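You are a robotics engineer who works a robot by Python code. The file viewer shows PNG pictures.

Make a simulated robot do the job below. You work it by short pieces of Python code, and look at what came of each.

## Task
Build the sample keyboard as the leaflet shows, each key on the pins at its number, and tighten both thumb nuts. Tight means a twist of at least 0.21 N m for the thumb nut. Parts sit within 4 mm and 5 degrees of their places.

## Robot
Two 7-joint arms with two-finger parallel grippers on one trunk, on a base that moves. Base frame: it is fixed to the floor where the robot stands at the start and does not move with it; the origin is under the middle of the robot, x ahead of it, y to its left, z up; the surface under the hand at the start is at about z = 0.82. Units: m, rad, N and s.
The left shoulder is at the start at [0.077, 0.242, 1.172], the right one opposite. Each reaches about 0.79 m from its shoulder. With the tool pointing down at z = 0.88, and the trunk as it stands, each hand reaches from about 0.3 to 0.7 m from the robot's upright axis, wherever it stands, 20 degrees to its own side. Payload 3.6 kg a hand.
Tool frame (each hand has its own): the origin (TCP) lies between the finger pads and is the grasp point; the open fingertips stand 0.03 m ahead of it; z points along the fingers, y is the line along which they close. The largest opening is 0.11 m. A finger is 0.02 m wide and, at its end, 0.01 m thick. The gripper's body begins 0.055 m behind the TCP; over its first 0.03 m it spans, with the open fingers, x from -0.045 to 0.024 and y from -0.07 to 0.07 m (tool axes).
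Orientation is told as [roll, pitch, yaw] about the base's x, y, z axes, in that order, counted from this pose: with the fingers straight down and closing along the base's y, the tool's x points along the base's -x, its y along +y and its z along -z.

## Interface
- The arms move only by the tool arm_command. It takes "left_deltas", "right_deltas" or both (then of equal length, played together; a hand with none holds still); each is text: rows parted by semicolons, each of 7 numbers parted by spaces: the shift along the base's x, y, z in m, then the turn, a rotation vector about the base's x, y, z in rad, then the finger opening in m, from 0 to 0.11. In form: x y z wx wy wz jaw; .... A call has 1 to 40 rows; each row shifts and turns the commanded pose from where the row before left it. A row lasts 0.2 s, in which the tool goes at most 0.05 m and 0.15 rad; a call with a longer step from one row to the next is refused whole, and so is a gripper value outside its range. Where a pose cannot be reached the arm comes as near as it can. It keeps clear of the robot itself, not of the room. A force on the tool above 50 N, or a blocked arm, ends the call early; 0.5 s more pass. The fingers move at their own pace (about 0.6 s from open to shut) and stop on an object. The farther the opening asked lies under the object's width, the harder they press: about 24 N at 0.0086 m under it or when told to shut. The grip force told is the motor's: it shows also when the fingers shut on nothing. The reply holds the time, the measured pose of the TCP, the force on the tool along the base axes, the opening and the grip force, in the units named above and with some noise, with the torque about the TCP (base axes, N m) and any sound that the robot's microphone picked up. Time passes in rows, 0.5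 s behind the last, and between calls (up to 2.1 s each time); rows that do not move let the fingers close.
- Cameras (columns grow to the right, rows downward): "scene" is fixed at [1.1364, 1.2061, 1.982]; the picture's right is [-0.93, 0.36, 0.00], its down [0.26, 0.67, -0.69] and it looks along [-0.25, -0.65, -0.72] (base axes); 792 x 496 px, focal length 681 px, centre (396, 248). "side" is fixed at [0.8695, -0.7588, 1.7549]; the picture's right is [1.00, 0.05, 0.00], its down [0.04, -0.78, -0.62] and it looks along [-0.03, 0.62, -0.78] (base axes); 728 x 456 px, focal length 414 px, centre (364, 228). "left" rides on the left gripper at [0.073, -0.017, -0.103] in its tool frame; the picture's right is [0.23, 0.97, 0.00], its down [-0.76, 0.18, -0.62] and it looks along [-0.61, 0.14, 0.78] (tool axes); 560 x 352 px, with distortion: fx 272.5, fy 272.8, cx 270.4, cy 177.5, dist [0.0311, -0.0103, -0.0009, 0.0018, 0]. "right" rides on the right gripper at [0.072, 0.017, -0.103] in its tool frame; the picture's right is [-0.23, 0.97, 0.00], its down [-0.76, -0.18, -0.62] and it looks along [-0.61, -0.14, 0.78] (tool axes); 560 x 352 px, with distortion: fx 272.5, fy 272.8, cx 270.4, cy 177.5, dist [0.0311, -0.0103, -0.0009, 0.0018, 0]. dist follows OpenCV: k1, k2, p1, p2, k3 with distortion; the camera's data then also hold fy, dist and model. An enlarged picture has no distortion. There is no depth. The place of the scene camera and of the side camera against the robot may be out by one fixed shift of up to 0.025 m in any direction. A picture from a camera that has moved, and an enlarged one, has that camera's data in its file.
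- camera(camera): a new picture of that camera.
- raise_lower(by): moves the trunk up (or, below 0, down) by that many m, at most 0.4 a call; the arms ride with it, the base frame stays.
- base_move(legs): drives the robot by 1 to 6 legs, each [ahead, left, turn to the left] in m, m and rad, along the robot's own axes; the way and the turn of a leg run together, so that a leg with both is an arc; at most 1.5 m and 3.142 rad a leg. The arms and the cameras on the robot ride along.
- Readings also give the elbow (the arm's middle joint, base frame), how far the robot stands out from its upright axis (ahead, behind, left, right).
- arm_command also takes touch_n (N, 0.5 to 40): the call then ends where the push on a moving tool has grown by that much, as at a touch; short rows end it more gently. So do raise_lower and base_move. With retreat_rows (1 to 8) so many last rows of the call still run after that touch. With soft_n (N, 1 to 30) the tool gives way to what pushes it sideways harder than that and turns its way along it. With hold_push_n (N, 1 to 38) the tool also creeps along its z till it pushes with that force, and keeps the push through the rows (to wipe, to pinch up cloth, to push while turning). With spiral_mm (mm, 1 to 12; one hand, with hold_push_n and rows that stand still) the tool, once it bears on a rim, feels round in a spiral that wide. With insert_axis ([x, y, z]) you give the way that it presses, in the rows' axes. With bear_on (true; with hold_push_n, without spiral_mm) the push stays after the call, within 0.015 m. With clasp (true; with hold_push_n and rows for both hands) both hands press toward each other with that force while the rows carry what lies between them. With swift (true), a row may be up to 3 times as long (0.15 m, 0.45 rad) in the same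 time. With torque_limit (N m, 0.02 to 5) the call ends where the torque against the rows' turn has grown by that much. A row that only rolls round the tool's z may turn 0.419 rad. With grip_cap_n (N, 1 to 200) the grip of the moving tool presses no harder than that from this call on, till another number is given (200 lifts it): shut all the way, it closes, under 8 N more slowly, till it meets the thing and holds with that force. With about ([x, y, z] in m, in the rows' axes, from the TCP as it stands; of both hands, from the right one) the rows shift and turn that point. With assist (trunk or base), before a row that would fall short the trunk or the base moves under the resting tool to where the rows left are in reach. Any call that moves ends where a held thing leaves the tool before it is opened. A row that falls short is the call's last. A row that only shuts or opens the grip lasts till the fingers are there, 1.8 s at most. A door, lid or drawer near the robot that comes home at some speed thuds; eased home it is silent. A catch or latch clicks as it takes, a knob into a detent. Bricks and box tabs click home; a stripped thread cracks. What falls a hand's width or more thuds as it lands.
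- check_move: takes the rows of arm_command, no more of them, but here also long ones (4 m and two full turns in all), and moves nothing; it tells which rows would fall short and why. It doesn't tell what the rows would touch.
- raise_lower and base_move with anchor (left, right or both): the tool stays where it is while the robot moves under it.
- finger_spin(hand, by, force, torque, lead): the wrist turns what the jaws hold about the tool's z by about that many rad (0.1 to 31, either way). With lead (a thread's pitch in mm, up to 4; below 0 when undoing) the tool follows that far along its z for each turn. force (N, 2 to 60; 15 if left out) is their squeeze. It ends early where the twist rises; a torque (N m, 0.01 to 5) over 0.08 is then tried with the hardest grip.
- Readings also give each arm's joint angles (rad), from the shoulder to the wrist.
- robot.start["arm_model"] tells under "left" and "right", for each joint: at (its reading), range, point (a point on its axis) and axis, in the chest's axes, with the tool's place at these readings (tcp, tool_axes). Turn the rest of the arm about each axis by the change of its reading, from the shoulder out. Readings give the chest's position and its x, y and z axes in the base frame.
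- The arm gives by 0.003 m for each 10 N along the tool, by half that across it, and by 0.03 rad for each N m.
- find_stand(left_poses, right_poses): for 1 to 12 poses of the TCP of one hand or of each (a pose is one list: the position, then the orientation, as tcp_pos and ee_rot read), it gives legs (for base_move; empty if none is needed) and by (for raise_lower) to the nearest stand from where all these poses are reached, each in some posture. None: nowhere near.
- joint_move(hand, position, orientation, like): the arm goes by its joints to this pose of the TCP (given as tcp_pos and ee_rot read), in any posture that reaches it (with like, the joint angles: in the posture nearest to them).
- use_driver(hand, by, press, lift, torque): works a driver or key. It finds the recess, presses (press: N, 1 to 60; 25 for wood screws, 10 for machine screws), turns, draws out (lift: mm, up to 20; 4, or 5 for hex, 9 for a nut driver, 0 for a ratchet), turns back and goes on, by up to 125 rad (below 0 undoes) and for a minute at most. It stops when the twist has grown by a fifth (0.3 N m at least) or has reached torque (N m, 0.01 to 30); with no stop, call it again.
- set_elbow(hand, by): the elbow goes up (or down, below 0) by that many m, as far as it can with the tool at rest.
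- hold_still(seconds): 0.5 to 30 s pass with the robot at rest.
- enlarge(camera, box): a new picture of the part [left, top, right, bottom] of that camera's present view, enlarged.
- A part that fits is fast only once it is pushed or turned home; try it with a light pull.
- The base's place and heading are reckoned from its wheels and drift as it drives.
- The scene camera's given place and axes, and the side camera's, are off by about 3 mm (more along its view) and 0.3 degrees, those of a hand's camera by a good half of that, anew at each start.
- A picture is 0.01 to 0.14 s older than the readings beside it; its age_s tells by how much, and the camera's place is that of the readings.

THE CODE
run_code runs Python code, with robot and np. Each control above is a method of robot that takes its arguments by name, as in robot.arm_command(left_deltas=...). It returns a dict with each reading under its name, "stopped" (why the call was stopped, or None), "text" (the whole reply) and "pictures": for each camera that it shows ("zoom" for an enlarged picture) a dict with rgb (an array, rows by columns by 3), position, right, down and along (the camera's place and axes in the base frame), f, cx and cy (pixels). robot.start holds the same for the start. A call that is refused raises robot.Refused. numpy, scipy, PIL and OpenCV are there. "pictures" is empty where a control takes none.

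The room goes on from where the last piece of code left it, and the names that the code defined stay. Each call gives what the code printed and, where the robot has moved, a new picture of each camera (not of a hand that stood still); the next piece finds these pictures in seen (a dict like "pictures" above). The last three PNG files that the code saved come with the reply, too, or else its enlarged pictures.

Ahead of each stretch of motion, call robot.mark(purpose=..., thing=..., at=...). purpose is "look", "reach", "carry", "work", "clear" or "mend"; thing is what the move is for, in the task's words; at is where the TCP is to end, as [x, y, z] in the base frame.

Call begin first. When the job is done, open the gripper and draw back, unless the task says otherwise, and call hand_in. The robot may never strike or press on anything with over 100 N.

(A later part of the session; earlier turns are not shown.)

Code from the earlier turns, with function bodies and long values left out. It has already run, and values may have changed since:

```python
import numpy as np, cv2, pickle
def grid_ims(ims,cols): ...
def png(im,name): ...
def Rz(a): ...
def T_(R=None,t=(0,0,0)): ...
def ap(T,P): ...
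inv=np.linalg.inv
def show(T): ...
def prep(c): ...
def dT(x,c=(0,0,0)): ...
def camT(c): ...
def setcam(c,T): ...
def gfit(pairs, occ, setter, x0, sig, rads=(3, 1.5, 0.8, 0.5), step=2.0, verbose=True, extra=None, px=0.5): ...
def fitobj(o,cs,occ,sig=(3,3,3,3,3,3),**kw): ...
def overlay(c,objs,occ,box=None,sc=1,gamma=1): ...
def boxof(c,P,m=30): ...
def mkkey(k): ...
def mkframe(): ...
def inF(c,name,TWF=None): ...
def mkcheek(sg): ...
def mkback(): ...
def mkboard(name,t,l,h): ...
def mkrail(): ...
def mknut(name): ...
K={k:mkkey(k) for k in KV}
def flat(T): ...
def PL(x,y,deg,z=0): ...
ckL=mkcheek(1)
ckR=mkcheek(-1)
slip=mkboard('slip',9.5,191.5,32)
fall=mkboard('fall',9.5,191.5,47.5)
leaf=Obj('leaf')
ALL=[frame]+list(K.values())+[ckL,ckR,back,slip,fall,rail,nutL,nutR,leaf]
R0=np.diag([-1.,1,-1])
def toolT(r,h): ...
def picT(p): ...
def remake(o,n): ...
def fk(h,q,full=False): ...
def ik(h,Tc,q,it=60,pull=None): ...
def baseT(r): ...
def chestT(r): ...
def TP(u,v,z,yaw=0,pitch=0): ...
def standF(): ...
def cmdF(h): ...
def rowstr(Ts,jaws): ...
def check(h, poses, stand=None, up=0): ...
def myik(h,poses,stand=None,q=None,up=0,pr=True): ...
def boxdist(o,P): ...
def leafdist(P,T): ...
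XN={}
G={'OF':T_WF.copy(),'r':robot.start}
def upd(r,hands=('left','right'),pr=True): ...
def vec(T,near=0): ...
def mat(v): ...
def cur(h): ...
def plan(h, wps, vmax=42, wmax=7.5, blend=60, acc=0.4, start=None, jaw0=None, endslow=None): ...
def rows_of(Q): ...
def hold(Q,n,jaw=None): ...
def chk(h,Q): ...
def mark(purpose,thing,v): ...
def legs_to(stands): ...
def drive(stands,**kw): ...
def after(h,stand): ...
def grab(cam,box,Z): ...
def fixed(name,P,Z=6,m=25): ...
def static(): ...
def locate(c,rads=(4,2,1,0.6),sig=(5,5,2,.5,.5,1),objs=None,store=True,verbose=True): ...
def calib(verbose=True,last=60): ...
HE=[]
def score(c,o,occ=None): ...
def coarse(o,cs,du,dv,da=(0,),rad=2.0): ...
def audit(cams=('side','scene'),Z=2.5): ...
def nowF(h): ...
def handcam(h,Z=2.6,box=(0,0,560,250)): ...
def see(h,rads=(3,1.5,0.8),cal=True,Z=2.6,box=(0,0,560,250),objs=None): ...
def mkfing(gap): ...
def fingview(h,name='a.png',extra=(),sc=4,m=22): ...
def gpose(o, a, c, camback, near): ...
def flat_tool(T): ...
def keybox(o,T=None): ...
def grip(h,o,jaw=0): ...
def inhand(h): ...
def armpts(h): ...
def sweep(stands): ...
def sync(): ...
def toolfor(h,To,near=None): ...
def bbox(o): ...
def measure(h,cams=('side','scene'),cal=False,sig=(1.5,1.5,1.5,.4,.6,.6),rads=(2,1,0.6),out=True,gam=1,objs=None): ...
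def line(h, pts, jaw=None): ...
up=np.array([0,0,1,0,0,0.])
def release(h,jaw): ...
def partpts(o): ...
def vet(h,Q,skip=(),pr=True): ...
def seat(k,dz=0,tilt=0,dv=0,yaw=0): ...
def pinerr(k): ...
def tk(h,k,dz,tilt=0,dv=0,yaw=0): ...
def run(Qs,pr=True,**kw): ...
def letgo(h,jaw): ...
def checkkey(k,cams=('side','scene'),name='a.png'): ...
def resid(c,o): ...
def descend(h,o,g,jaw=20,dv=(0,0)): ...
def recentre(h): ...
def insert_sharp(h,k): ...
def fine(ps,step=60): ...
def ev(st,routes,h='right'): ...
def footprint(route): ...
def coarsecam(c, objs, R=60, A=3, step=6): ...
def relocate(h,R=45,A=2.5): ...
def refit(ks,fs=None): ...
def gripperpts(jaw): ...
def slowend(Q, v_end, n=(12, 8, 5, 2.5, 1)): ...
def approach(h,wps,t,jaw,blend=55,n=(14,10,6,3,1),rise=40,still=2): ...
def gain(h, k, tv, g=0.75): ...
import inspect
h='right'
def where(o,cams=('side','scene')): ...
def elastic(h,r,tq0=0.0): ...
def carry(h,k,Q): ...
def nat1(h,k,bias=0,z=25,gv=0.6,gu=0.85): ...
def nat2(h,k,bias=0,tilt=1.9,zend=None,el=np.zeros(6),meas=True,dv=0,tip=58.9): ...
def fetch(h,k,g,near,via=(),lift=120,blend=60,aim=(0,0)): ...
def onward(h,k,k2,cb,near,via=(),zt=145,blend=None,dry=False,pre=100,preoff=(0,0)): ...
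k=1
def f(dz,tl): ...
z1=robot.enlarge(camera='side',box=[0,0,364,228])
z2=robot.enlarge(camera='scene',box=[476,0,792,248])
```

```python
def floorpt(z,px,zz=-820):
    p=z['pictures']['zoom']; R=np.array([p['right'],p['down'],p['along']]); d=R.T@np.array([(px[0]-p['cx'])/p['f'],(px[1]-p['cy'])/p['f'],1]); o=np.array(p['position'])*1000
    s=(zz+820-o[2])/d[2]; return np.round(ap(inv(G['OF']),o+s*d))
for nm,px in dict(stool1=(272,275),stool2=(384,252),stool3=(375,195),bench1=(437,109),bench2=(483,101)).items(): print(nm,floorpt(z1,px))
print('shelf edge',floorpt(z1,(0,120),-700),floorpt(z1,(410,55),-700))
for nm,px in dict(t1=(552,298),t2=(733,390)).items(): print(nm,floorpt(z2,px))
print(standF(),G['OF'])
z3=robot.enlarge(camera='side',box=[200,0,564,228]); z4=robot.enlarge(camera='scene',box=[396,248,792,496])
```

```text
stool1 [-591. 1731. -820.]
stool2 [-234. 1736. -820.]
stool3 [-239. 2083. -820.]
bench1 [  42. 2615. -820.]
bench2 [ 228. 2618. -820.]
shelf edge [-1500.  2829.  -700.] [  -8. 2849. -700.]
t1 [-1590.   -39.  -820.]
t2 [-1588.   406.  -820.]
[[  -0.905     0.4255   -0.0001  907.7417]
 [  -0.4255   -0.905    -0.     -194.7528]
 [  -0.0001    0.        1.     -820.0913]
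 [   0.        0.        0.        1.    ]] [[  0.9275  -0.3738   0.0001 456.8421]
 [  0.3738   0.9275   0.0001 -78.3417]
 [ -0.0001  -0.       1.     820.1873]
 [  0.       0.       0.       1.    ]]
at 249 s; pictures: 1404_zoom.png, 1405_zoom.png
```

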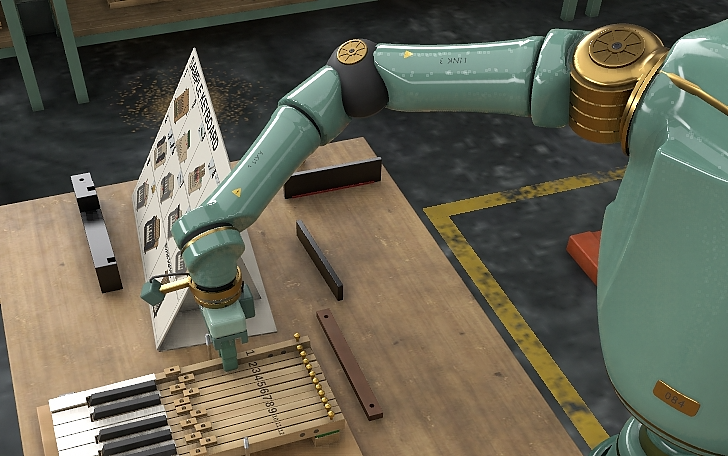

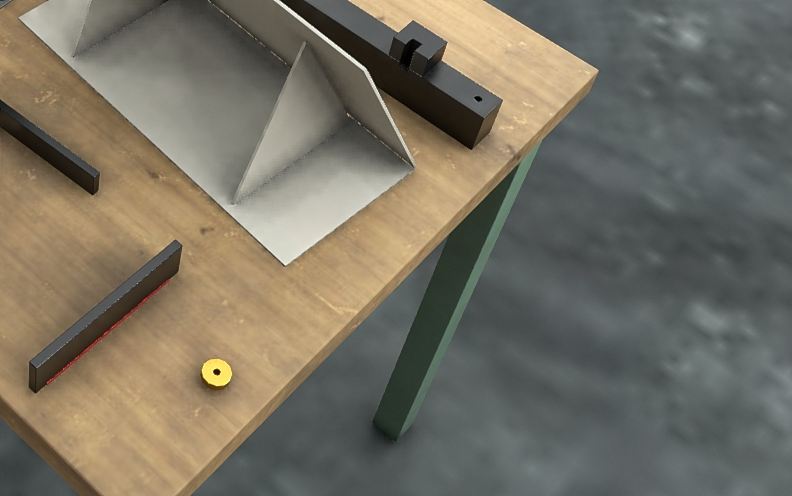

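```python
def bpose(o,c,near,off=(0,0)):
    # grasp across a board's thickness (its x), TCP c over its bottom
    T=o.T@T_(Rz(np.pi/2)@R0,[off[0],off[1],c]); v=vec(flat_tool(T),near)
    v[3]=near+((v[3]-near+90)%180-90); return v
g=bpose(slip,55,90); print(np.round(g,1))
v0=cur(h); top=np.r_[v0[0]+4,v0[1]-4,138,0,0,0]
wps=[(top,17),(np.array((365,40,140,14,0,0),float),20),(np.array((478,62,135,52,0,0),float),22),(np.array((510,225,120,90,0,0),float),22),(g+55*up,22),(g+35*up,22)]
mk=lambda **kw: hold(plan(h,wps,blend=[18,50,70,60,18],**kw),2)
hd=G['held'].pop(h); Q=mk(jaw0=17); vet(h,Q); G['held'][h]=hd; print(np.round(Q[:8,:4]))
assert 'every row is in reach' in chk(h,Q)
mark('clear','key 1',top); letgo(h,17); K[1].T=seat(1)
mark('reach','key slip',g); r=run({h:mk()})
c=see(h); print(resid(c,slip),np.round(cur(h)-g,2))
fs=refit(list(range(1,13)))
png(overlay(c,[slip],ALL),'b.png')
png(grid_ims([q.img for q in fs],2),'a.png')
```

```text
[499.2 306.7  55.   93.1   0.    0. ]
arm-leaf 25 26 29 37 50 60 65 72 81 86 86 82 79 81 85 85 80 83 87 87 87
grip-obj 1k2 2k1 14frame 41k1 35k1 25k1 25k1 27k1 40k1 51k1 60k1 73k1 86rail 70slip 60slip 56slip 51slip 39slip 29slip 29slip 29slip
every row is in reach j7 [ 0.15 -1.77] j4 [1.31 2.25]
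[[281.  74.  89.  -0.]
 [282.  73.  98.  -0.]
 [284.  71. 124.  -0.]
 [315.  59. 139.   5.]
 [352.  47. 139.  12.]
 [381.  44. 139.  20.]
 [403.  47. 138.  27.]
 [425.  52. 137.  34.]]
TEXT: ["right joints allow a turn about the tool's z of: [2.967, -3.142]"]
TEXT: ["right joints allow a turn about the tool's z of: [5.411, -1.222]"]
right rows 20 read-cmd [ 0.07 -2.18 -0.97  0.1  -0.09 -0.16] F [-0.09, 0.12, -0.27] tq [-0.01, 0.0, 0.02] gap 0.0216 q [1.258, 1.998, -1.892, 1.733, -1.766, 1.016, -1.777] elbow [721. 305. 463.]
right shift [-0.03 -5.05  5.45 -0.15  1.87 -0.2 ] sd [0.14 1.87 1.62 0.49 0.39 0.16] [('slip', '136/136', 0.25)]
X left [ 0.49 -1.   -1.    0.1  -0.11  0.1 ] right [-1.06  0.65  3.4  -0.24  0.15  0.08] OF xyz [456.9  -78.27 820.16] rpy [-0.    0.   21.95]
   right 5 [ 1.03  4.75 -4.84  0.31 -1.99  0.28]
right seen at [497.52 301.59 107.84  93.24   0.    -0.17] reported [500.09 306.29  90.64  93.26   0.    -0.22]
(137, 139, 0.19) [-1.73 -5.11 52.79  0.12  0.   -0.17]
1 xyz [200.25  75.1   36.83] rpy [-0.11 -0.12 -0.1 ] [('302/303', 0.05), ('246/249', 0.1)] key 1 bal du 0.85 dv -0.10 z 36.8 | front du 0.84 dv 0.15 z 36.5
2 xyz [216.14  60.49  37.25] rpy [-0.53  0.18 -0.29] [('249/251', 0.09), ('185/185', 0.1)] key 2 bal du -0.26 dv -0.61 z 37.3 | front du -0.25 dv 0.02 z 37.6
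3 xyz [200.    46.94  36.91] rpy [-0.26 -0.07 -0.14] [('330/330', 0.06), ('222/222', 0.06)] key 3 bal du 0.60 dv -0.06 z 36.9 | front du 0.60 dv 0.32 z 36.7
4 xyz [216.23  32.44  37.26] rpy [-0.23  0.18 -0.33] [('249/249', 0.1), ('208/210', 0.09)] key 4 bal du -0.17 dv -0.46 z 37.3 | front du -0.17 dv 0.24 z 37.6
5 xyz [199.59  18.88  36.94] rpy [-0.13 -0.06 -0.04] [('340/340', 0.07), ('268/276', 0.04)] key 5 bal du 0.19 dv 0.08 z 36.9 | front du 0.19 dv 0.19 z 36.8
6 xyz [199.62   4.87  36.96] rpy [-0.12 -0.04 -0.19] [('329/329', 0.06), ('299/305', 0.07)] key 6 bal du 0.22 dv -0.17 z 37.0 | front du 0.21 dv 0.34 z 36.9
7 xyz [216.8   -8.74  37.18] rpy [-0.07  0.13 -0.4 ] [('219/220', 0.09), ('185/185', 0.03)] key 7 bal du 0.40 dv -0.34 z 37.2 | front du 0.40 dv 0.52 z 37.4
8 xyz [199.71 -21.95  36.87] rpy [-0.04 -0.03 -0.12] [('241/241', 0.12), ('242/242', 0.08)] key 8 bal du 0.31 dv -0.12 z 36.9 | front du 0.30 dv 0.19 z 36.8
9 xyz [216.96 -35.27  37.19] rpy [-0.38  0.13  0.17] [('222/222', 0.03), ('198/202', 0.11)] key 9 bal du 0.56 dv -0.02 z 37.2 | front du 0.56 dv -0.38 z 37.5
10 xyz [199.73 -48.56  36.94] rpy [-0.2  -0.06 -0.03] [('327/327', 0.05), ('267/272', 0.05)] key 10 bal du 0.33 dv 0.12 z 36.9 | front du 0.33 dv 0.18 z 36.8
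11 xyz [217.23 -61.98  37.28] rpy [-0.1   0.15  0.19] [('271/271', 0.08), ('236/243', 0.11)] key 11 bal du 0.83 dv 0.13 z 37.3 | front du 0.83 dv -0.26 z 37.6
12 xyz [199.84 -75.84  36.99] rpy [-0.2  -0.08  0.02] [('382/382', 0.09), ('301/313', 0.12)] key 12 bal du 0.44 dv -0.31 z 37.0 | front du 0.44 dv -0.35 z 36.8
at 254 s; pictures: scene, right, side, b.png
```

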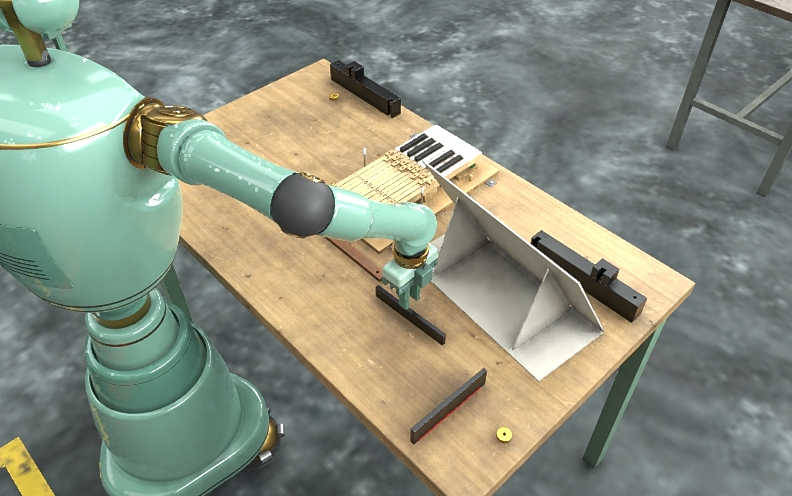

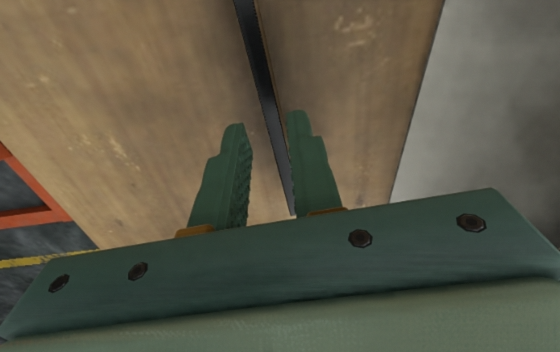

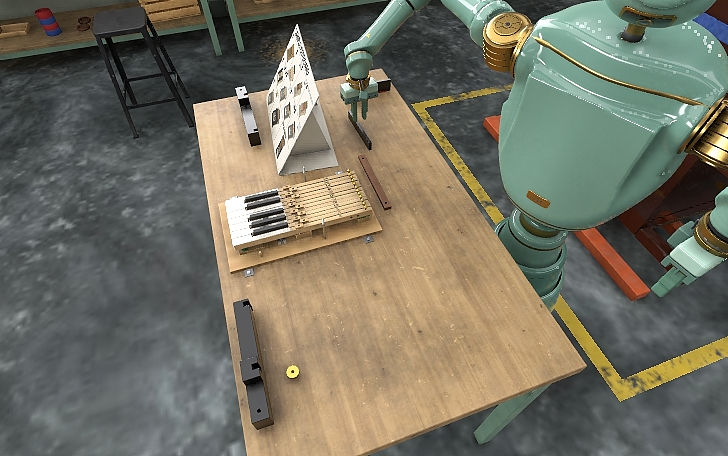

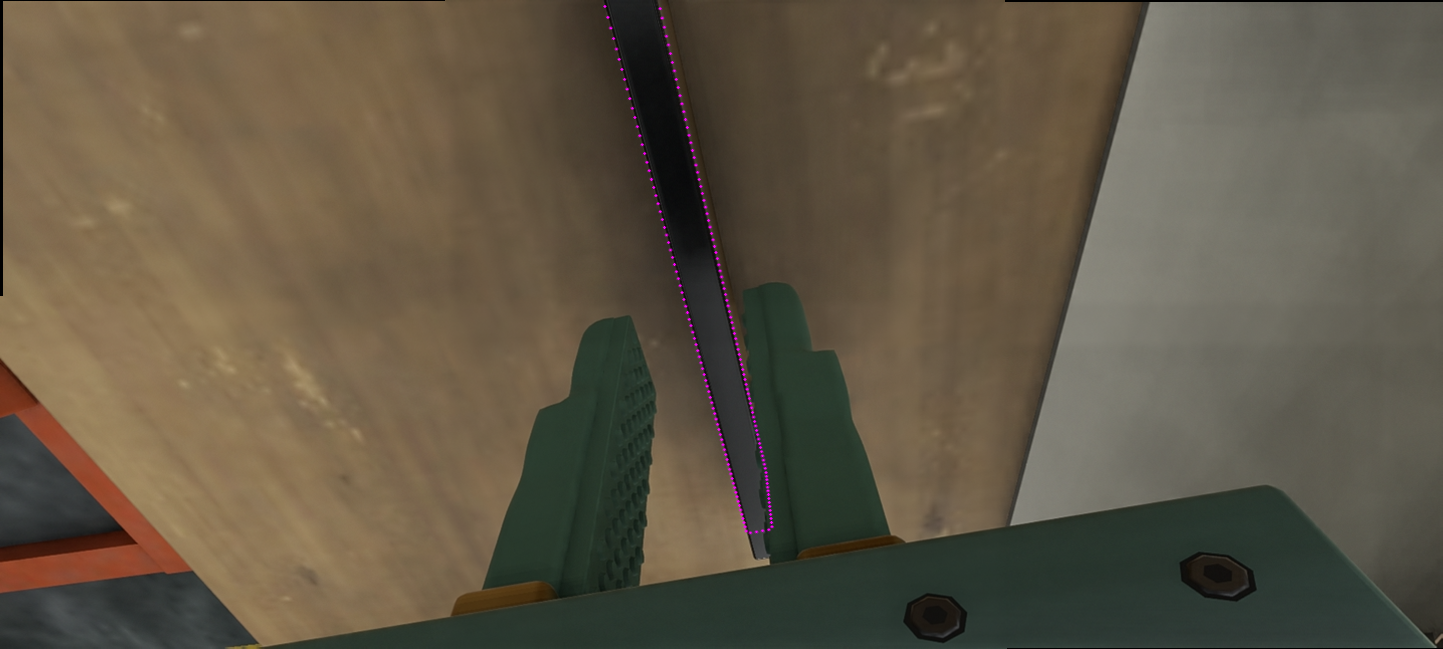

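```python
print({k_:type(v).__name__ for k_,v in G.items()})
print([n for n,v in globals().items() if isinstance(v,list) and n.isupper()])
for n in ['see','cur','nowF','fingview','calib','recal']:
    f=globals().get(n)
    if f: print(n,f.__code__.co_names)
```

```text
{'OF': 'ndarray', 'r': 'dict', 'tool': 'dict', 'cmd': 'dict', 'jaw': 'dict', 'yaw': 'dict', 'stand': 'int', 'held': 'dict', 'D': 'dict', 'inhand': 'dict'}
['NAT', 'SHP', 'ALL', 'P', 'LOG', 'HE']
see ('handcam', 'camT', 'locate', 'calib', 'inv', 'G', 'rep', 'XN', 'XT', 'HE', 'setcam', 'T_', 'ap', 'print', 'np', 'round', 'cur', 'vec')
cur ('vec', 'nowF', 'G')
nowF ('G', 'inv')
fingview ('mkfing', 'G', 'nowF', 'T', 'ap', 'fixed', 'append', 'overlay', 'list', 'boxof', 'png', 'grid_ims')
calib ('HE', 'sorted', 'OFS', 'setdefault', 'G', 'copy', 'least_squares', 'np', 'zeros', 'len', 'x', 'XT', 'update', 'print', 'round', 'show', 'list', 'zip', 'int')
at 254 s; pictures: none, as the robot has not moved
```

```python
print(len(HE),[type(x).__name__ for x in HE[-1]] if not isinstance(HE[-1],dict) else HE[-1].keys())
HE.pop(); calib(); G['D'][h]=np.eye(4); print(np.round(cur(h),2),np.round(cur(h)-g,2))
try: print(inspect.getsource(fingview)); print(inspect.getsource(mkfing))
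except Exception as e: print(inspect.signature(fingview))
fingview(h)
c=handcam(h); png(overlay(c,[slip],ALL),'b.png'); print(resid(c,slip))
```

```text
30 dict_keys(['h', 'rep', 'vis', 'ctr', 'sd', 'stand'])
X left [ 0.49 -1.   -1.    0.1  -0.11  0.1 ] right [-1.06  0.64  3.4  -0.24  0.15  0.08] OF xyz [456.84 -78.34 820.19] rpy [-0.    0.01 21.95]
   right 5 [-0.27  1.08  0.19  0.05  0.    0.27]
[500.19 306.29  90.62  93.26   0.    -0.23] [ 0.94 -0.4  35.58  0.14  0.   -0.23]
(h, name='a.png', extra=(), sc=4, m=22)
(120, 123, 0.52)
at 254 s; pictures: a.png, b.png
```

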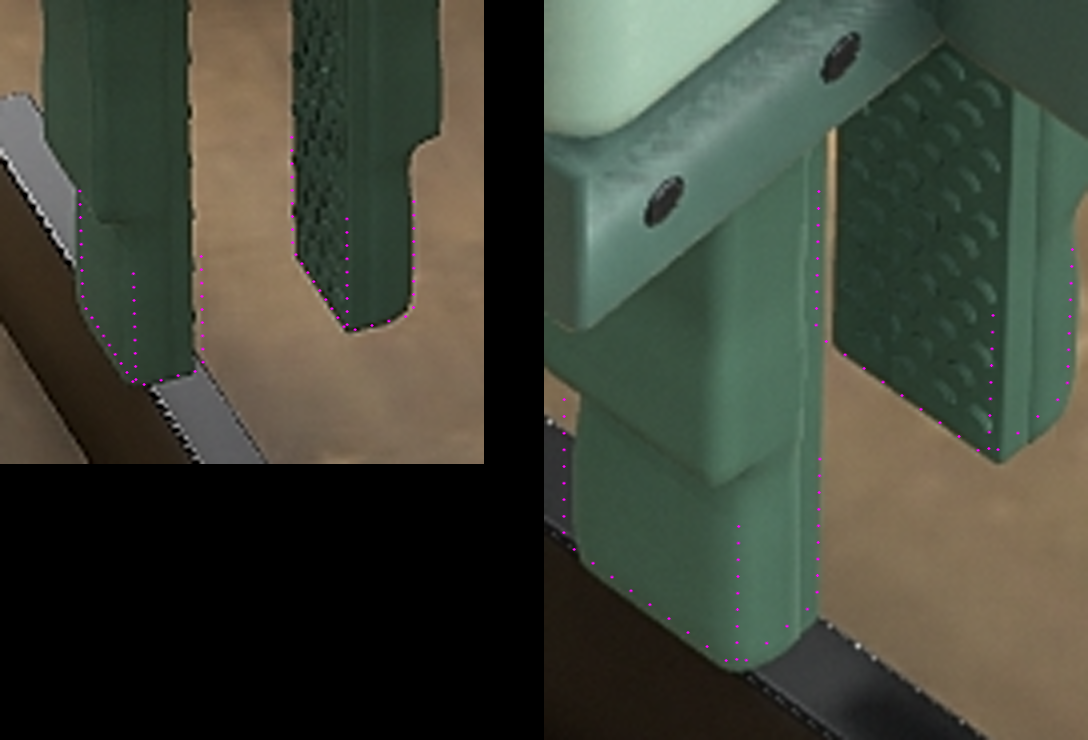

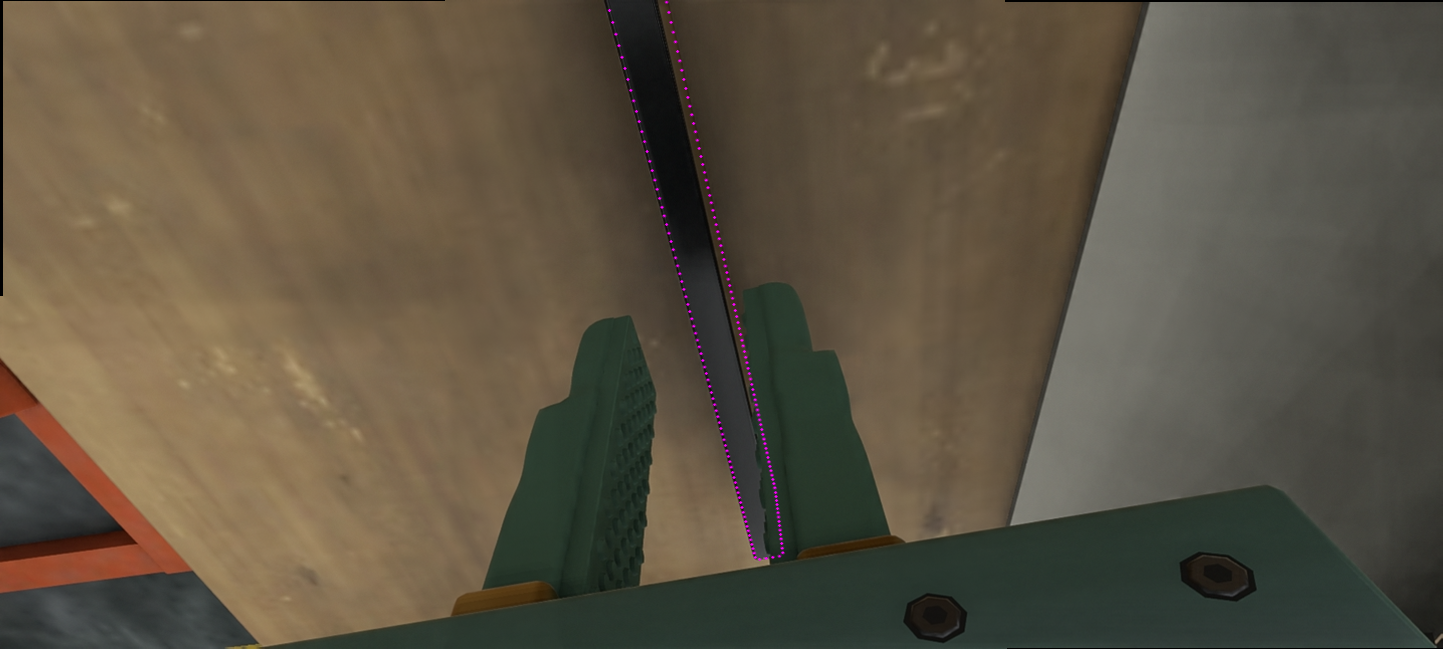

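```python
G['D'][h]=T_(None,[-0.5,0,0])@G['D'][h]
v=cur(h); d=v[2]-g[2]; gg=g+np.r_[0.3,0,0,0,0,0]
Q=hold(line(h,[(gg+0.7*d*up,1),(gg+0.25*d*up,2),(gg,2)],22),1)
r=run({h:Q}); fingview(h,extra=[slip]); c=handcam(h); png(overlay(c,[slip],ALL),'b.png'); print(resid(c,slip),np.round(cur(h)-g,2))
```

```text
TEXT: ["right joints allow a turn about the tool's z of: [5.411, -1.222]"]
right rows 6 read-cmd [-0.15 -0.82  0.53  0.08  0.31 -0.05] F [0.3, 0.3, -0.6] tq [0.01, 0.01, 0.03] gap 0.0216 q [1.3, 1.929, -2.016, 1.674, -1.747, 0.906, -1.731] elbow [704. 304. 449.]
(100, 114, 1.03) [ 0.3   0.   -0.    0.08  0.31 -0.05]
at 255 s; pictures: scene, right, side, a.png, b.png
```

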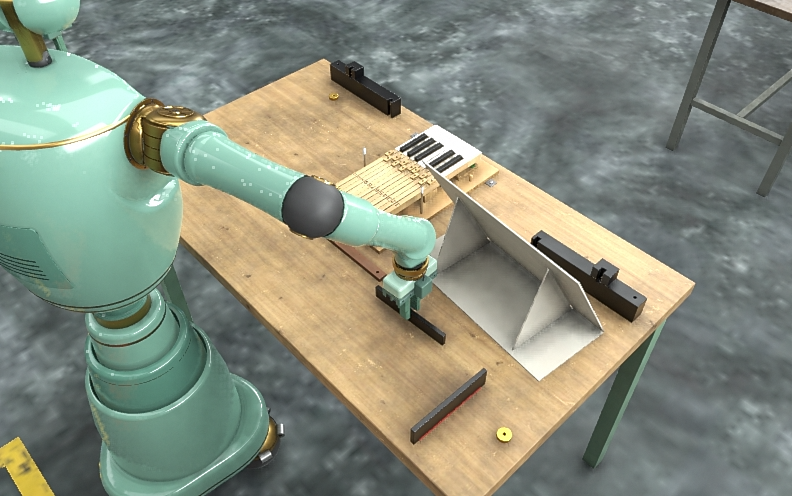

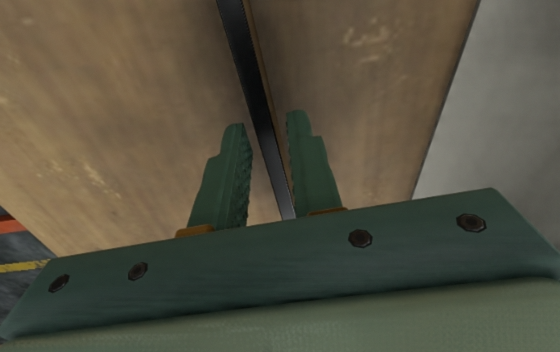

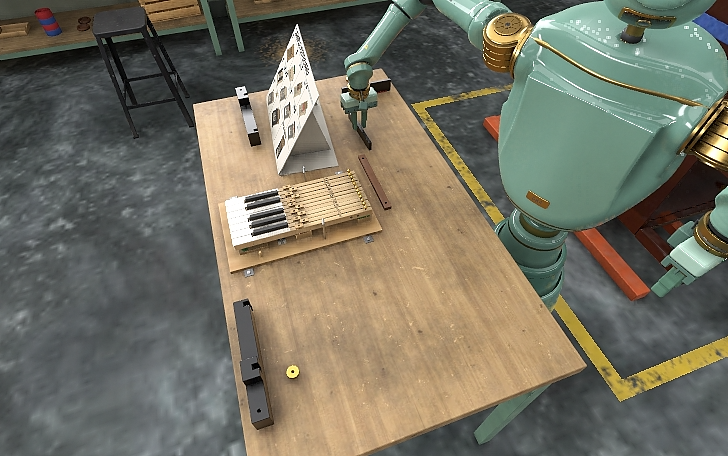

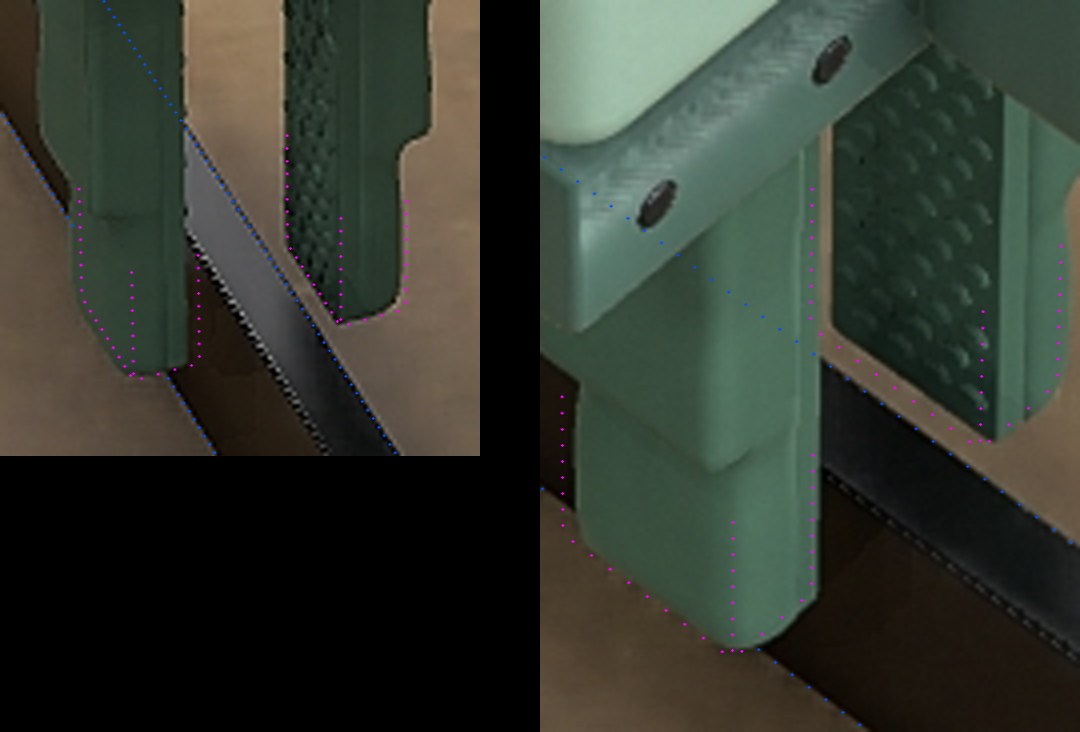

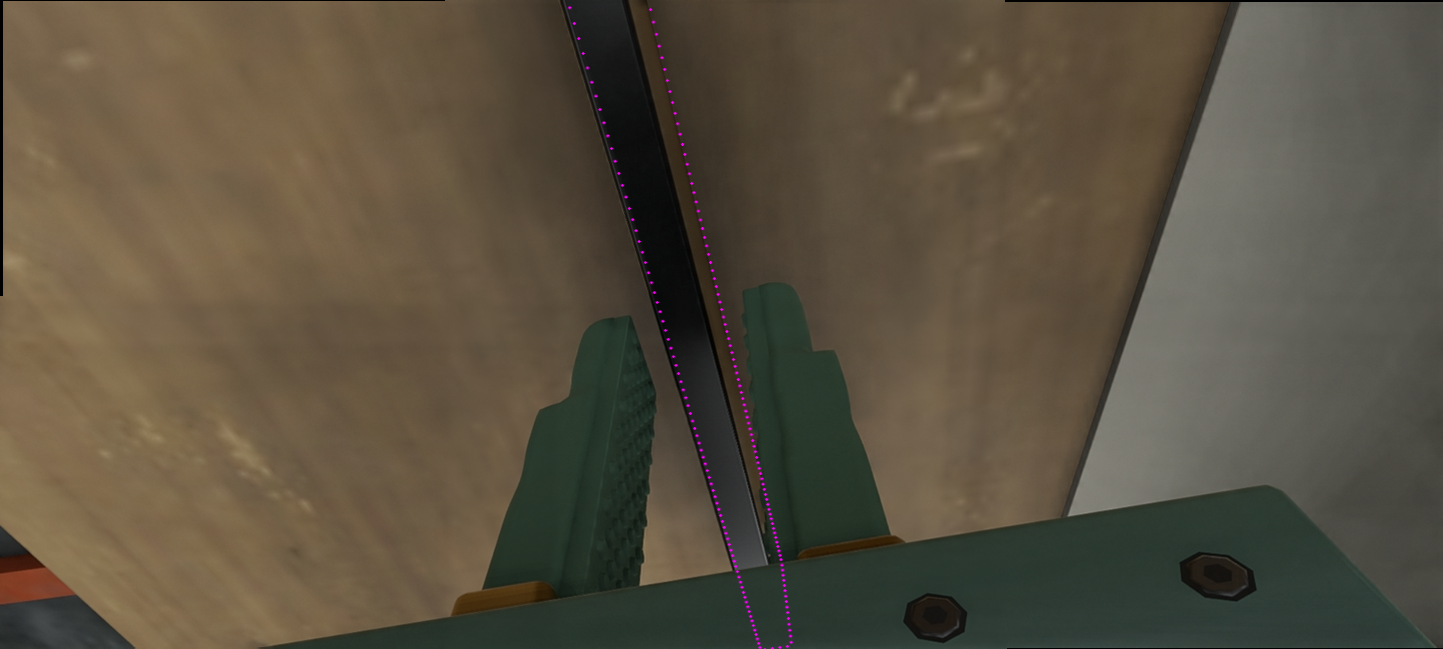

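```python
G['D'][h]=T_(None,[-1.2,0,0])@G['D'][h]
r=grip(h,slip); G['inhand'][h]=inv(T_(Rz(np.pi/2)@R0,[0,0,55])); sync(); print(show(slip.T))
v0=cur(h); park=np.array([530,255,175,105,0,0.])
mark('carry','key slip',park)
Q=hold(plan(h,[(v0+70*up,0),(park,0)],blend=35),2); vet(h,Q)
r=run({h:Q})
def held_fit(h,cams=('side','scene'),sig=(1.5,1.5,1.5,1,1,1),rads=(3,1.5,0.7),gam=0.6,name='a.png',extra=()):
    sync(); o=G['held'][h]; T0=o.T.copy(); fs=[fixed(n,bbox(o)) for n in cams]; piv=ap(inv(o.T),ap(nowF(h),[0,0,25]))
    def st(x): o.T=T0@dT(x,piv)
    gfit([(c,o) for c in fs],ALL,st,np.zeros(6),sig,rads=rads)
    print(o.name,'by hand',show(T0),'| fitted',show(o.T)); G['inhand'][h]=inv(nowF(h))@o.T
    png(grid_ims([overlay(c,[o]+list(extra),ALL,boxof(c,bbox(o),50),min(2.2,900/np.ptp(boxof(c,bbox(o),50)[[0,2]])),gam) for c in fs],2),name); return fs
fs=held_fit(h); print(show(inv(G['inhand'][h])@inv(T_(Rz(np.pi/2)@R0))))
```

```text
TEXT: ["right joints allow a turn about the tool's z of: [5.411, -1.222]"]
gap 0.009 24.2 F [-0.3, -1.0, 4.5]
xyz [498.46 307.1    0.04] rpy [ 0.41 -0.14  3.22]
arm-leaf 91 90 87 74 80 90 94 94 94
grip-obj 68gus 70gus 76gus 89gus 106gus 114gus 117gus 117gus 117gus
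part-leaf 221 217 205 189 182 179 178 178 178
part-obj 33rail 33rail 39rail 68rail 100rail 119rail 126rail 126rail 126rail
part-chest 356 355 354 344 315 295 287 287 287
every row is in reach j7 [-1.73 -1.89] j4 [1.67 2.09]
TEXT: ["right joints allow a turn about the tool's z of: [5.585, -1.047]"]
right rows 8 read-cmd [-2.69  1.32 -0.92 -0.22 -0.16 -0.25] F [0.33, 0.41, 0.0] tq [-0.01, -0.01, -0.03] gap 0.009 q [1.183, 2.218, -1.623, 2.079, -1.861, 1.236, -1.888] elbow [777. 302. 505.]
[('side', 'slip', '164/194', 0.06), ('scene', 'slip', '202/202', 0.07)] sd [0.11 0.14 0.09 0.15 0.44 0.1 ]
slip by hand xyz [530.24 254.85 120.  ] rpy [-0.21 -0.2  14.78] | fitted xyz [529.24 255.47 120.09] rpy [-0.55  1.05 14.65]
xyz [-0.39 -1.17 54.9 ] rpy [ 0.33 -1.25  0.12]
at 258 s; pictures: scene, right, side, a.png
```

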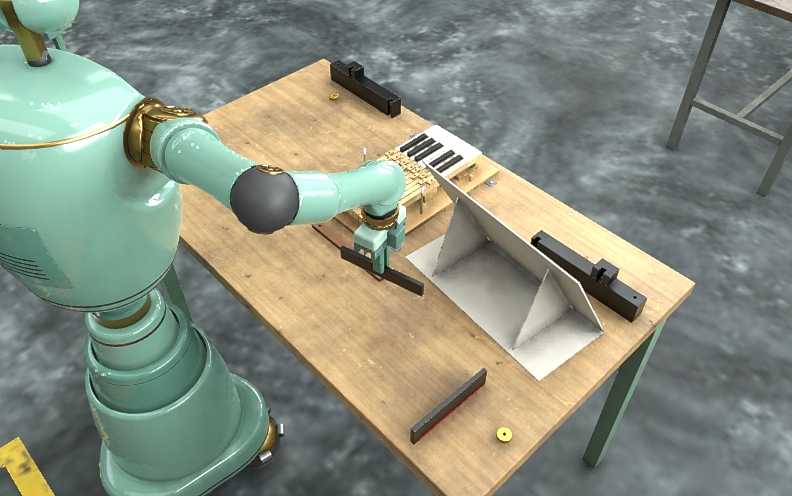

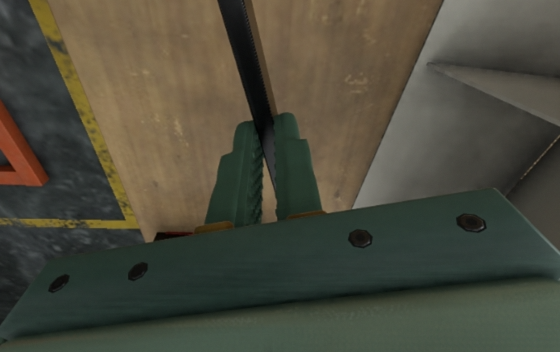

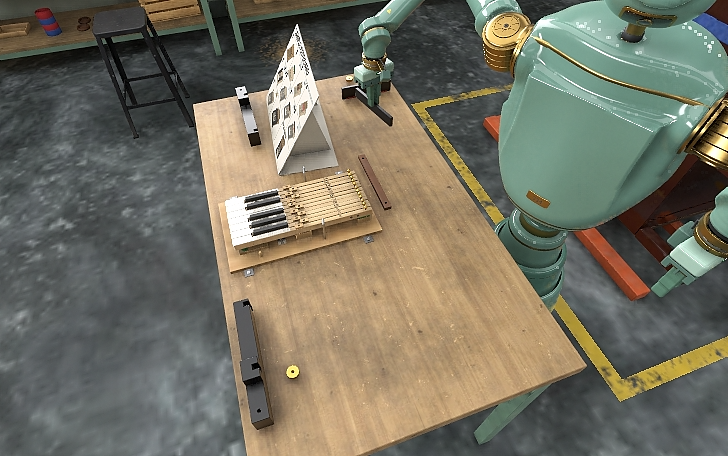

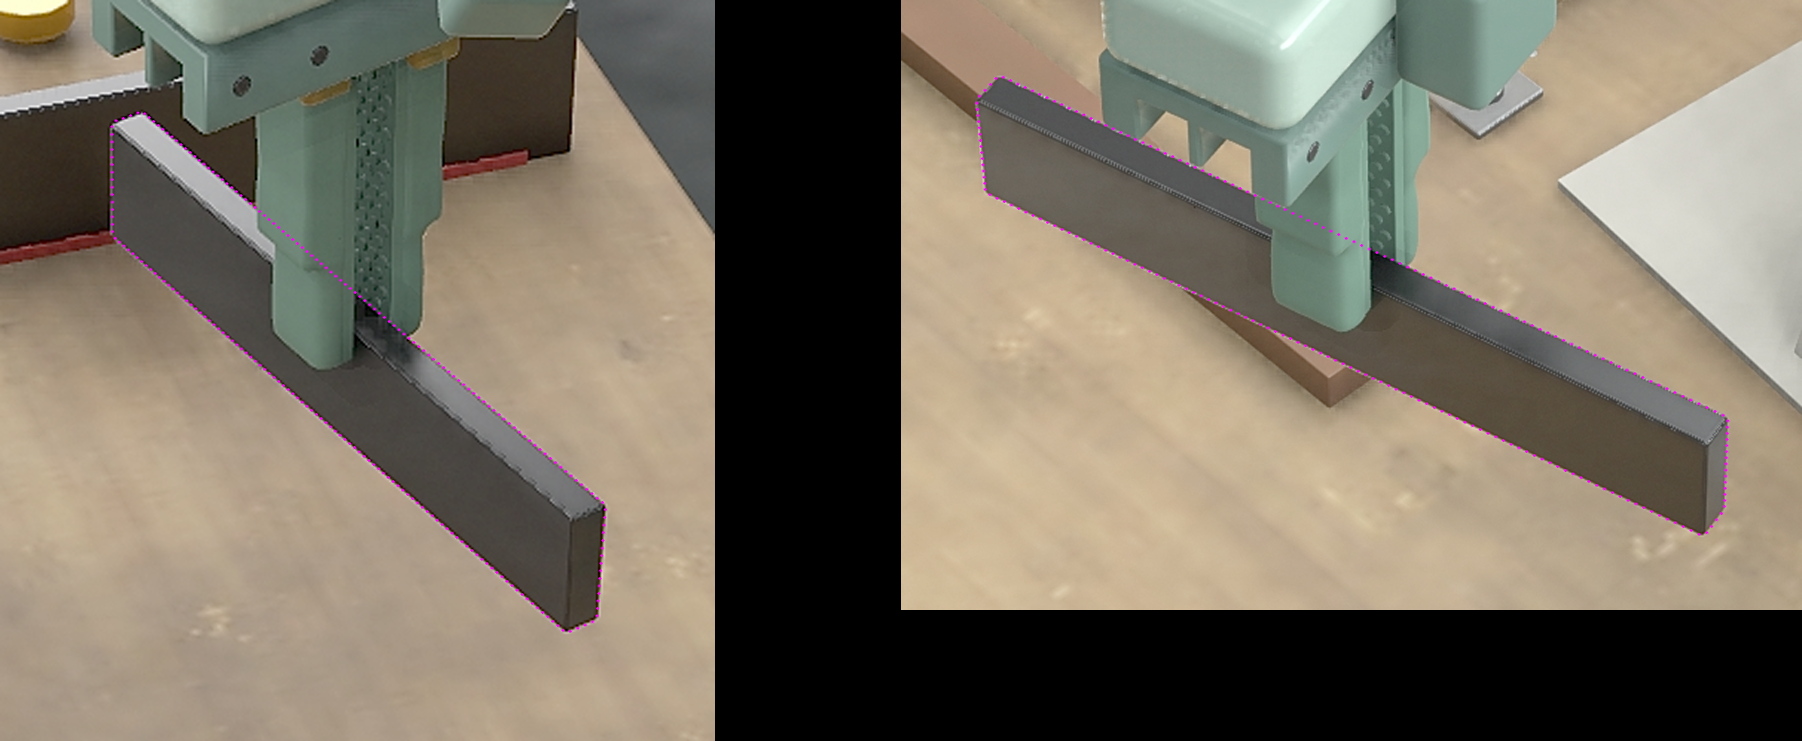

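```python
def sweep(stands):
    T=standF(); T0=T.copy()
    for leg in legs_to(stands):
        d=[]
        for s in np.linspace(0,1,21):
            a=leg[2]*s; Vm=np.eye(2) if abs(a)<1e-6 else np.array([[np.sin(a),np.cos(a)-1],[1-np.cos(a),np.sin(a)]])/a
            N=T@T_(Rz(a),np.r_[Vm@np.array(leg[:2])*1000*s,0]); M=N@inv(T0); row=[]; ob=[]
            for h in XN:
                e=leafdist(ap(M,armpts(h)),M@nowF(h)); W=ap(M@nowF(h),gripperpts(30))
                if h in G['held']:
                    o=G['held'][h]; P=ap(M@nowF(h)@G['inhand'][h],partpts(o)); e=min(e,boxdist(leaf,P).min()); W=np.vstack([W,P])
                row.append(e); ob.append(min(boxdist(b,W).min() for b in ALL if b not in G['held'].values() and b is not leaf))
            x,y=N[:2,3]; tb=np.hypot(max(-28-x,x-719,0),max(-628-y,y-669,0)); lg=min(np.hypot(x-a_,y-b_) for a_ in (20,678) for b_ in (-590,625))
            d.append(row+ob+[tb,lg,-x,x,-y,y])
        T=N; m=np.round(np.min(d,0)); print('leg',np.round(leg,2),'leaf L,R',m[:2],'parts L,R',m[2:4],'table edge',m[4],'leg',m[5],'u',m[7],-m[6],'v',m[9],-m[8],'hands',[np.round((M@nowF(h))[:3,3]) for h in XN])
R1=[(1110,-480,175),(700,-1060,100),(20,-1060,80),(-400,-640,8)]
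sweep(R1)
print(ckR.boxes, show(ckR.T), show(ckL.T))
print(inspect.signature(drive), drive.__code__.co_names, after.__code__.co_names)
```

```text
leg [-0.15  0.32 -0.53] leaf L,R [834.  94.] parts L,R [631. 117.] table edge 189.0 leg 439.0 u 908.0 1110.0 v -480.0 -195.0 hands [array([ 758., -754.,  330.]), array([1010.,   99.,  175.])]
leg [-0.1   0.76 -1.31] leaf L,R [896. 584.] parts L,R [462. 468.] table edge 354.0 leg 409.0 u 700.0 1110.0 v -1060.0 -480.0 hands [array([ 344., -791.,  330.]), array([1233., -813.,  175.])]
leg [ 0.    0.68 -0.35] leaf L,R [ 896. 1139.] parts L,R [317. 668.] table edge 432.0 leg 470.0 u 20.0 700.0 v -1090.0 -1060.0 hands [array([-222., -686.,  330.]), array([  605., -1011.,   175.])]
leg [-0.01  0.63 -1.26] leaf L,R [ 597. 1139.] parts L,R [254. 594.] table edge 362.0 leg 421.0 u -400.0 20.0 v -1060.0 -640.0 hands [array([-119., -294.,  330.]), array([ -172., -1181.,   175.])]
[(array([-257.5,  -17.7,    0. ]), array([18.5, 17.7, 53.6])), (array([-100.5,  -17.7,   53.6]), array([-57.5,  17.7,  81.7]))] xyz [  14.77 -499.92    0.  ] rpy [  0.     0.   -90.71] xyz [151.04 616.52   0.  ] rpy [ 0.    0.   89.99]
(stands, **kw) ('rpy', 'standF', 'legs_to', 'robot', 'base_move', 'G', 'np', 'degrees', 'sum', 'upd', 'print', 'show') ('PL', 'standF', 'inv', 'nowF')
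at 258 s; pictures: none, as the robot has not moved
```

```python
R1=[(1130,-500,175),(715,-1085,100),(20,-1085,80),(-430,-650,8)]
sweep(R1)
def ckpose(T,near,c=88): 
    v=vec(flat_tool(T@T_(Rz(np.pi/2)@R0,[-79,0,c])),near); v[3]=near+((v[3]-near+90)%180-90); return v
SL,SR=PL(260.5,102,0,12),PL(260.5,-102,0,12)
print(ckpose(ckR.T,-180),ckpose(SR,-90),ckpose(ckL.T,0),ckpose(SL,-90))
ev(R1[-1],{'ckR':[(16,-421,200,-180),(16,-421,88,-180),(16,-421,200,-150)]},'left')
for A in [(-260,60,-12),(-250,40,-15),(-280,80,-8)]:
    ev(A,{'ckR':[(181.5,-102,215,-90),(181.5,-102,100,-90)],'ckL':[(100,200,220,-40),(151,537,170,0),(151,537,88,0),(120,520,200,0),(60,250,220,-40),(181.5,102,215,-90),(181.5,102,100,-90)]},'left')
    ev(A,{'slip':[(15.7,0,170,-90),(15.7,0,92,-90)]},'right')
```

```text
leg [-0.17  0.34 -0.53] leaf L,R [834.  94.] parts L,R [631. 117.] table edge 189.0 leg 443.0 u 908.0 1130.0 v -500.0 -195.0 hands [array([ 778., -774.,  330.]), array([1030.,   79.,  175.])]
leg [-0.1   0.77 -1.31] leaf L,R [921. 606.] parts L,R [486. 496.] table edge 382.0 leg 437.0 u 715.0 1130.0 v -1085.0 -500.0 hands [array([ 360., -816.,  330.]), array([1248., -838.,  175.])]
leg [-0.    0.7  -0.35] leaf L,R [ 920. 1163.] parts L,R [332. 685.] table edge 457.0 leg 495.0 u 20.0 715.0 v -1115.0 -1085.0 hands [array([-222., -711.,  330.]), array([  605., -1035.,   175.])]
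leg [-0.02  0.67 -1.26] leaf L,R [ 624. 1163.] parts L,R [263. 612.] table edge 391.0 leg 451.0 u -430.0 20.0 v -1085.0 -650.0 hands [array([-149., -304.,  330.]), array([ -202., -1191.,   175.])]
[  15.7558 -420.9298   88.     -180.7136    0.        0.    ] [ 181.5 -102.   100.   -90.     0.     0. ] [151.0339 537.5209  88.      -0.0051   0.       0.    ] [181.5 102.  100.  -90.    0.    0. ]
== stand (-430, -650, 8) shoulder [-411. -403.]
ckR leaf 555 j4 1.62-1.97 j7 -1.71 -0.10 every row is in reach
== stand (-260, 60, -12) shoulder [-158.  286.]
ckR leaf 45 j4 1.13-1.97 j7 -0.10 0.45 every row is in reach
ckL leaf 45 j4 1.78-2.51 j7 -0.10 1.46 left hand would fall short: row 18, 19, 20 (row 18: joint 4 at its end (1 is at the shoulder); short by 0.028 m and 0.07 rad; another posture of the arm reaches the last 
== stand (-260, 60, -12) shoulder [-258. -188.]
slip leaf 233 j4 1.98-2.19 j7 -0.98 -0.37 every row is in reach
== stand (-250, 40, -15) shoulder [-136.  260.]
ckR leaf 46 j4 1.34-1.97 j7 -0.10 0.55 every row is in reach
ckL leaf 46 j4 1.78-2.51 j7 -0.10 1.48 left hand would fall short: row 19, 20, 21, 22 (row 19: joint 4 at its end (1 is at the shoulder); short by 0.056 m and 0.14 rad; another posture of the arm reaches the l
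== stand (-250, 40, -15) shoulder [-261. -207.]
slip leaf 233 j4 1.98-2.18 j7 -0.98 -0.36 every row is in reach
== stand (-280, 80, -8) shoulder [-194.  312.]
ckR leaf 72 j4 0.73-1.97 j7 -0.10 0.31 every row is in reach
ckL leaf 60 j4 1.62-2.43 j7 -0.10 1.39 every row is in reach
== stand (-280, 80, -8) shoulder [-261. -167.]
slip leaf 233 j4 1.98-2.19 j7 -0.98 -0.41 every row is in reach
at 258 s; pictures: scene, side
```

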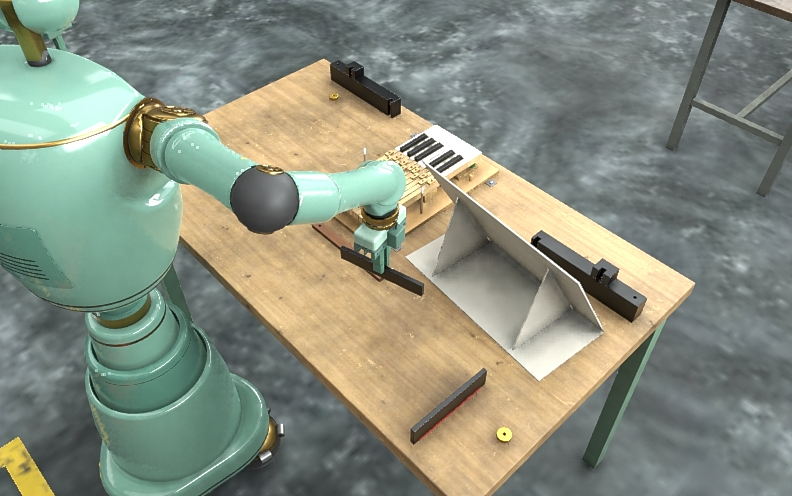

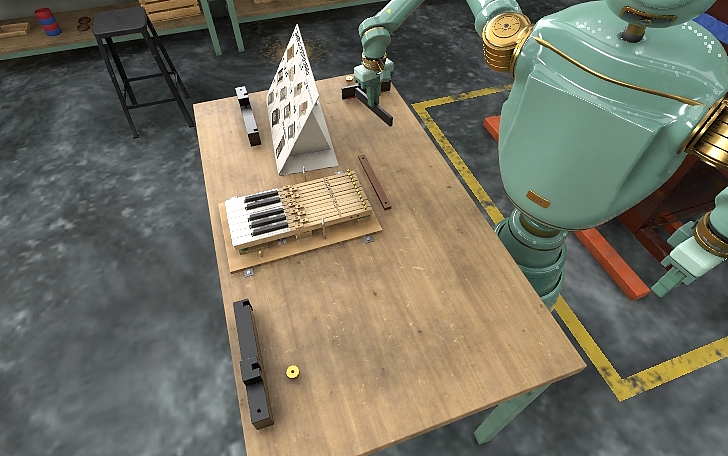

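```python
gR=ckpose(ckR.T,-180)
mark('reach','right cheek',gR)
r=drive(R1); G['stand']+=1; G['D']={x:np.eye(4) for x in XN}; sync()
print(r['stopped'],r['text'][:300]); print(r['right_finger_gap'],np.round(cur('left'),1),np.round(cur('right'),1))
```

```text
left TCP [-141.73 -341.01  329.31  -99.18   -0.09   -0.02] F [0.6, 0.4, 0.1] tq [-0.02, -0.03, 0.01] gap 0.0296 0.1 q [2.091, 1.271, -1.698, 2.32, 2.562, -2.082, -0.072] elbow [-330. -125.  476.]
right TCP [ -228.18 -1227.82   174.32   -94.58     0.      -0.18] F [-0.6, -0.8, 0.2] tq [-0.03, -0.02, 0.01] gap 0.009 24.1 q [1.187, 2.222, -1.628, 2.082, -1.864, 1.225, -1.883] elbow [ -475. -1187.   506.]
TEXT: ['cut short: leg 2, 4']
legs [[-0.1673, 0.3434, -0.5267], [-0.096, 0.7651, -1.309], [-0.0, 0.6985, -0.3491], [-0.023, 0.6686, -1.2566]] stand xyz [-437.43 -668.66 -820.25] rpy [ 0.   -0.01  5.89] chest [0.3315, -0.8452, 1.2529] [0.8791, 0.4671, -0.0946]
None time_s: 274.5
left_tcp_pos: [0.4537, -0.4453, 1.1506]
left_ee_rot: [0.003, -0.005, -1.348]
left_wrist_force: [0.6, 0.4, 0.1]
left_torque: [-0.02, -0.03, 0.01]
left_finger_gap: 0.0296
left_finger_force: 0.1
left_joint angles: [2.091, 1.271, -1.698, 2.32, 2.562, -2.082, -0.072]
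left_elbow: [0.1978, -0
0.009 [-141.7 -341.   329.3  -99.2   -0.1   -0. ] [ -229.2 -1226.5   174.6   -94.6     0.     -0.2]
at 274 s; pictures: scene, right, left, side
```

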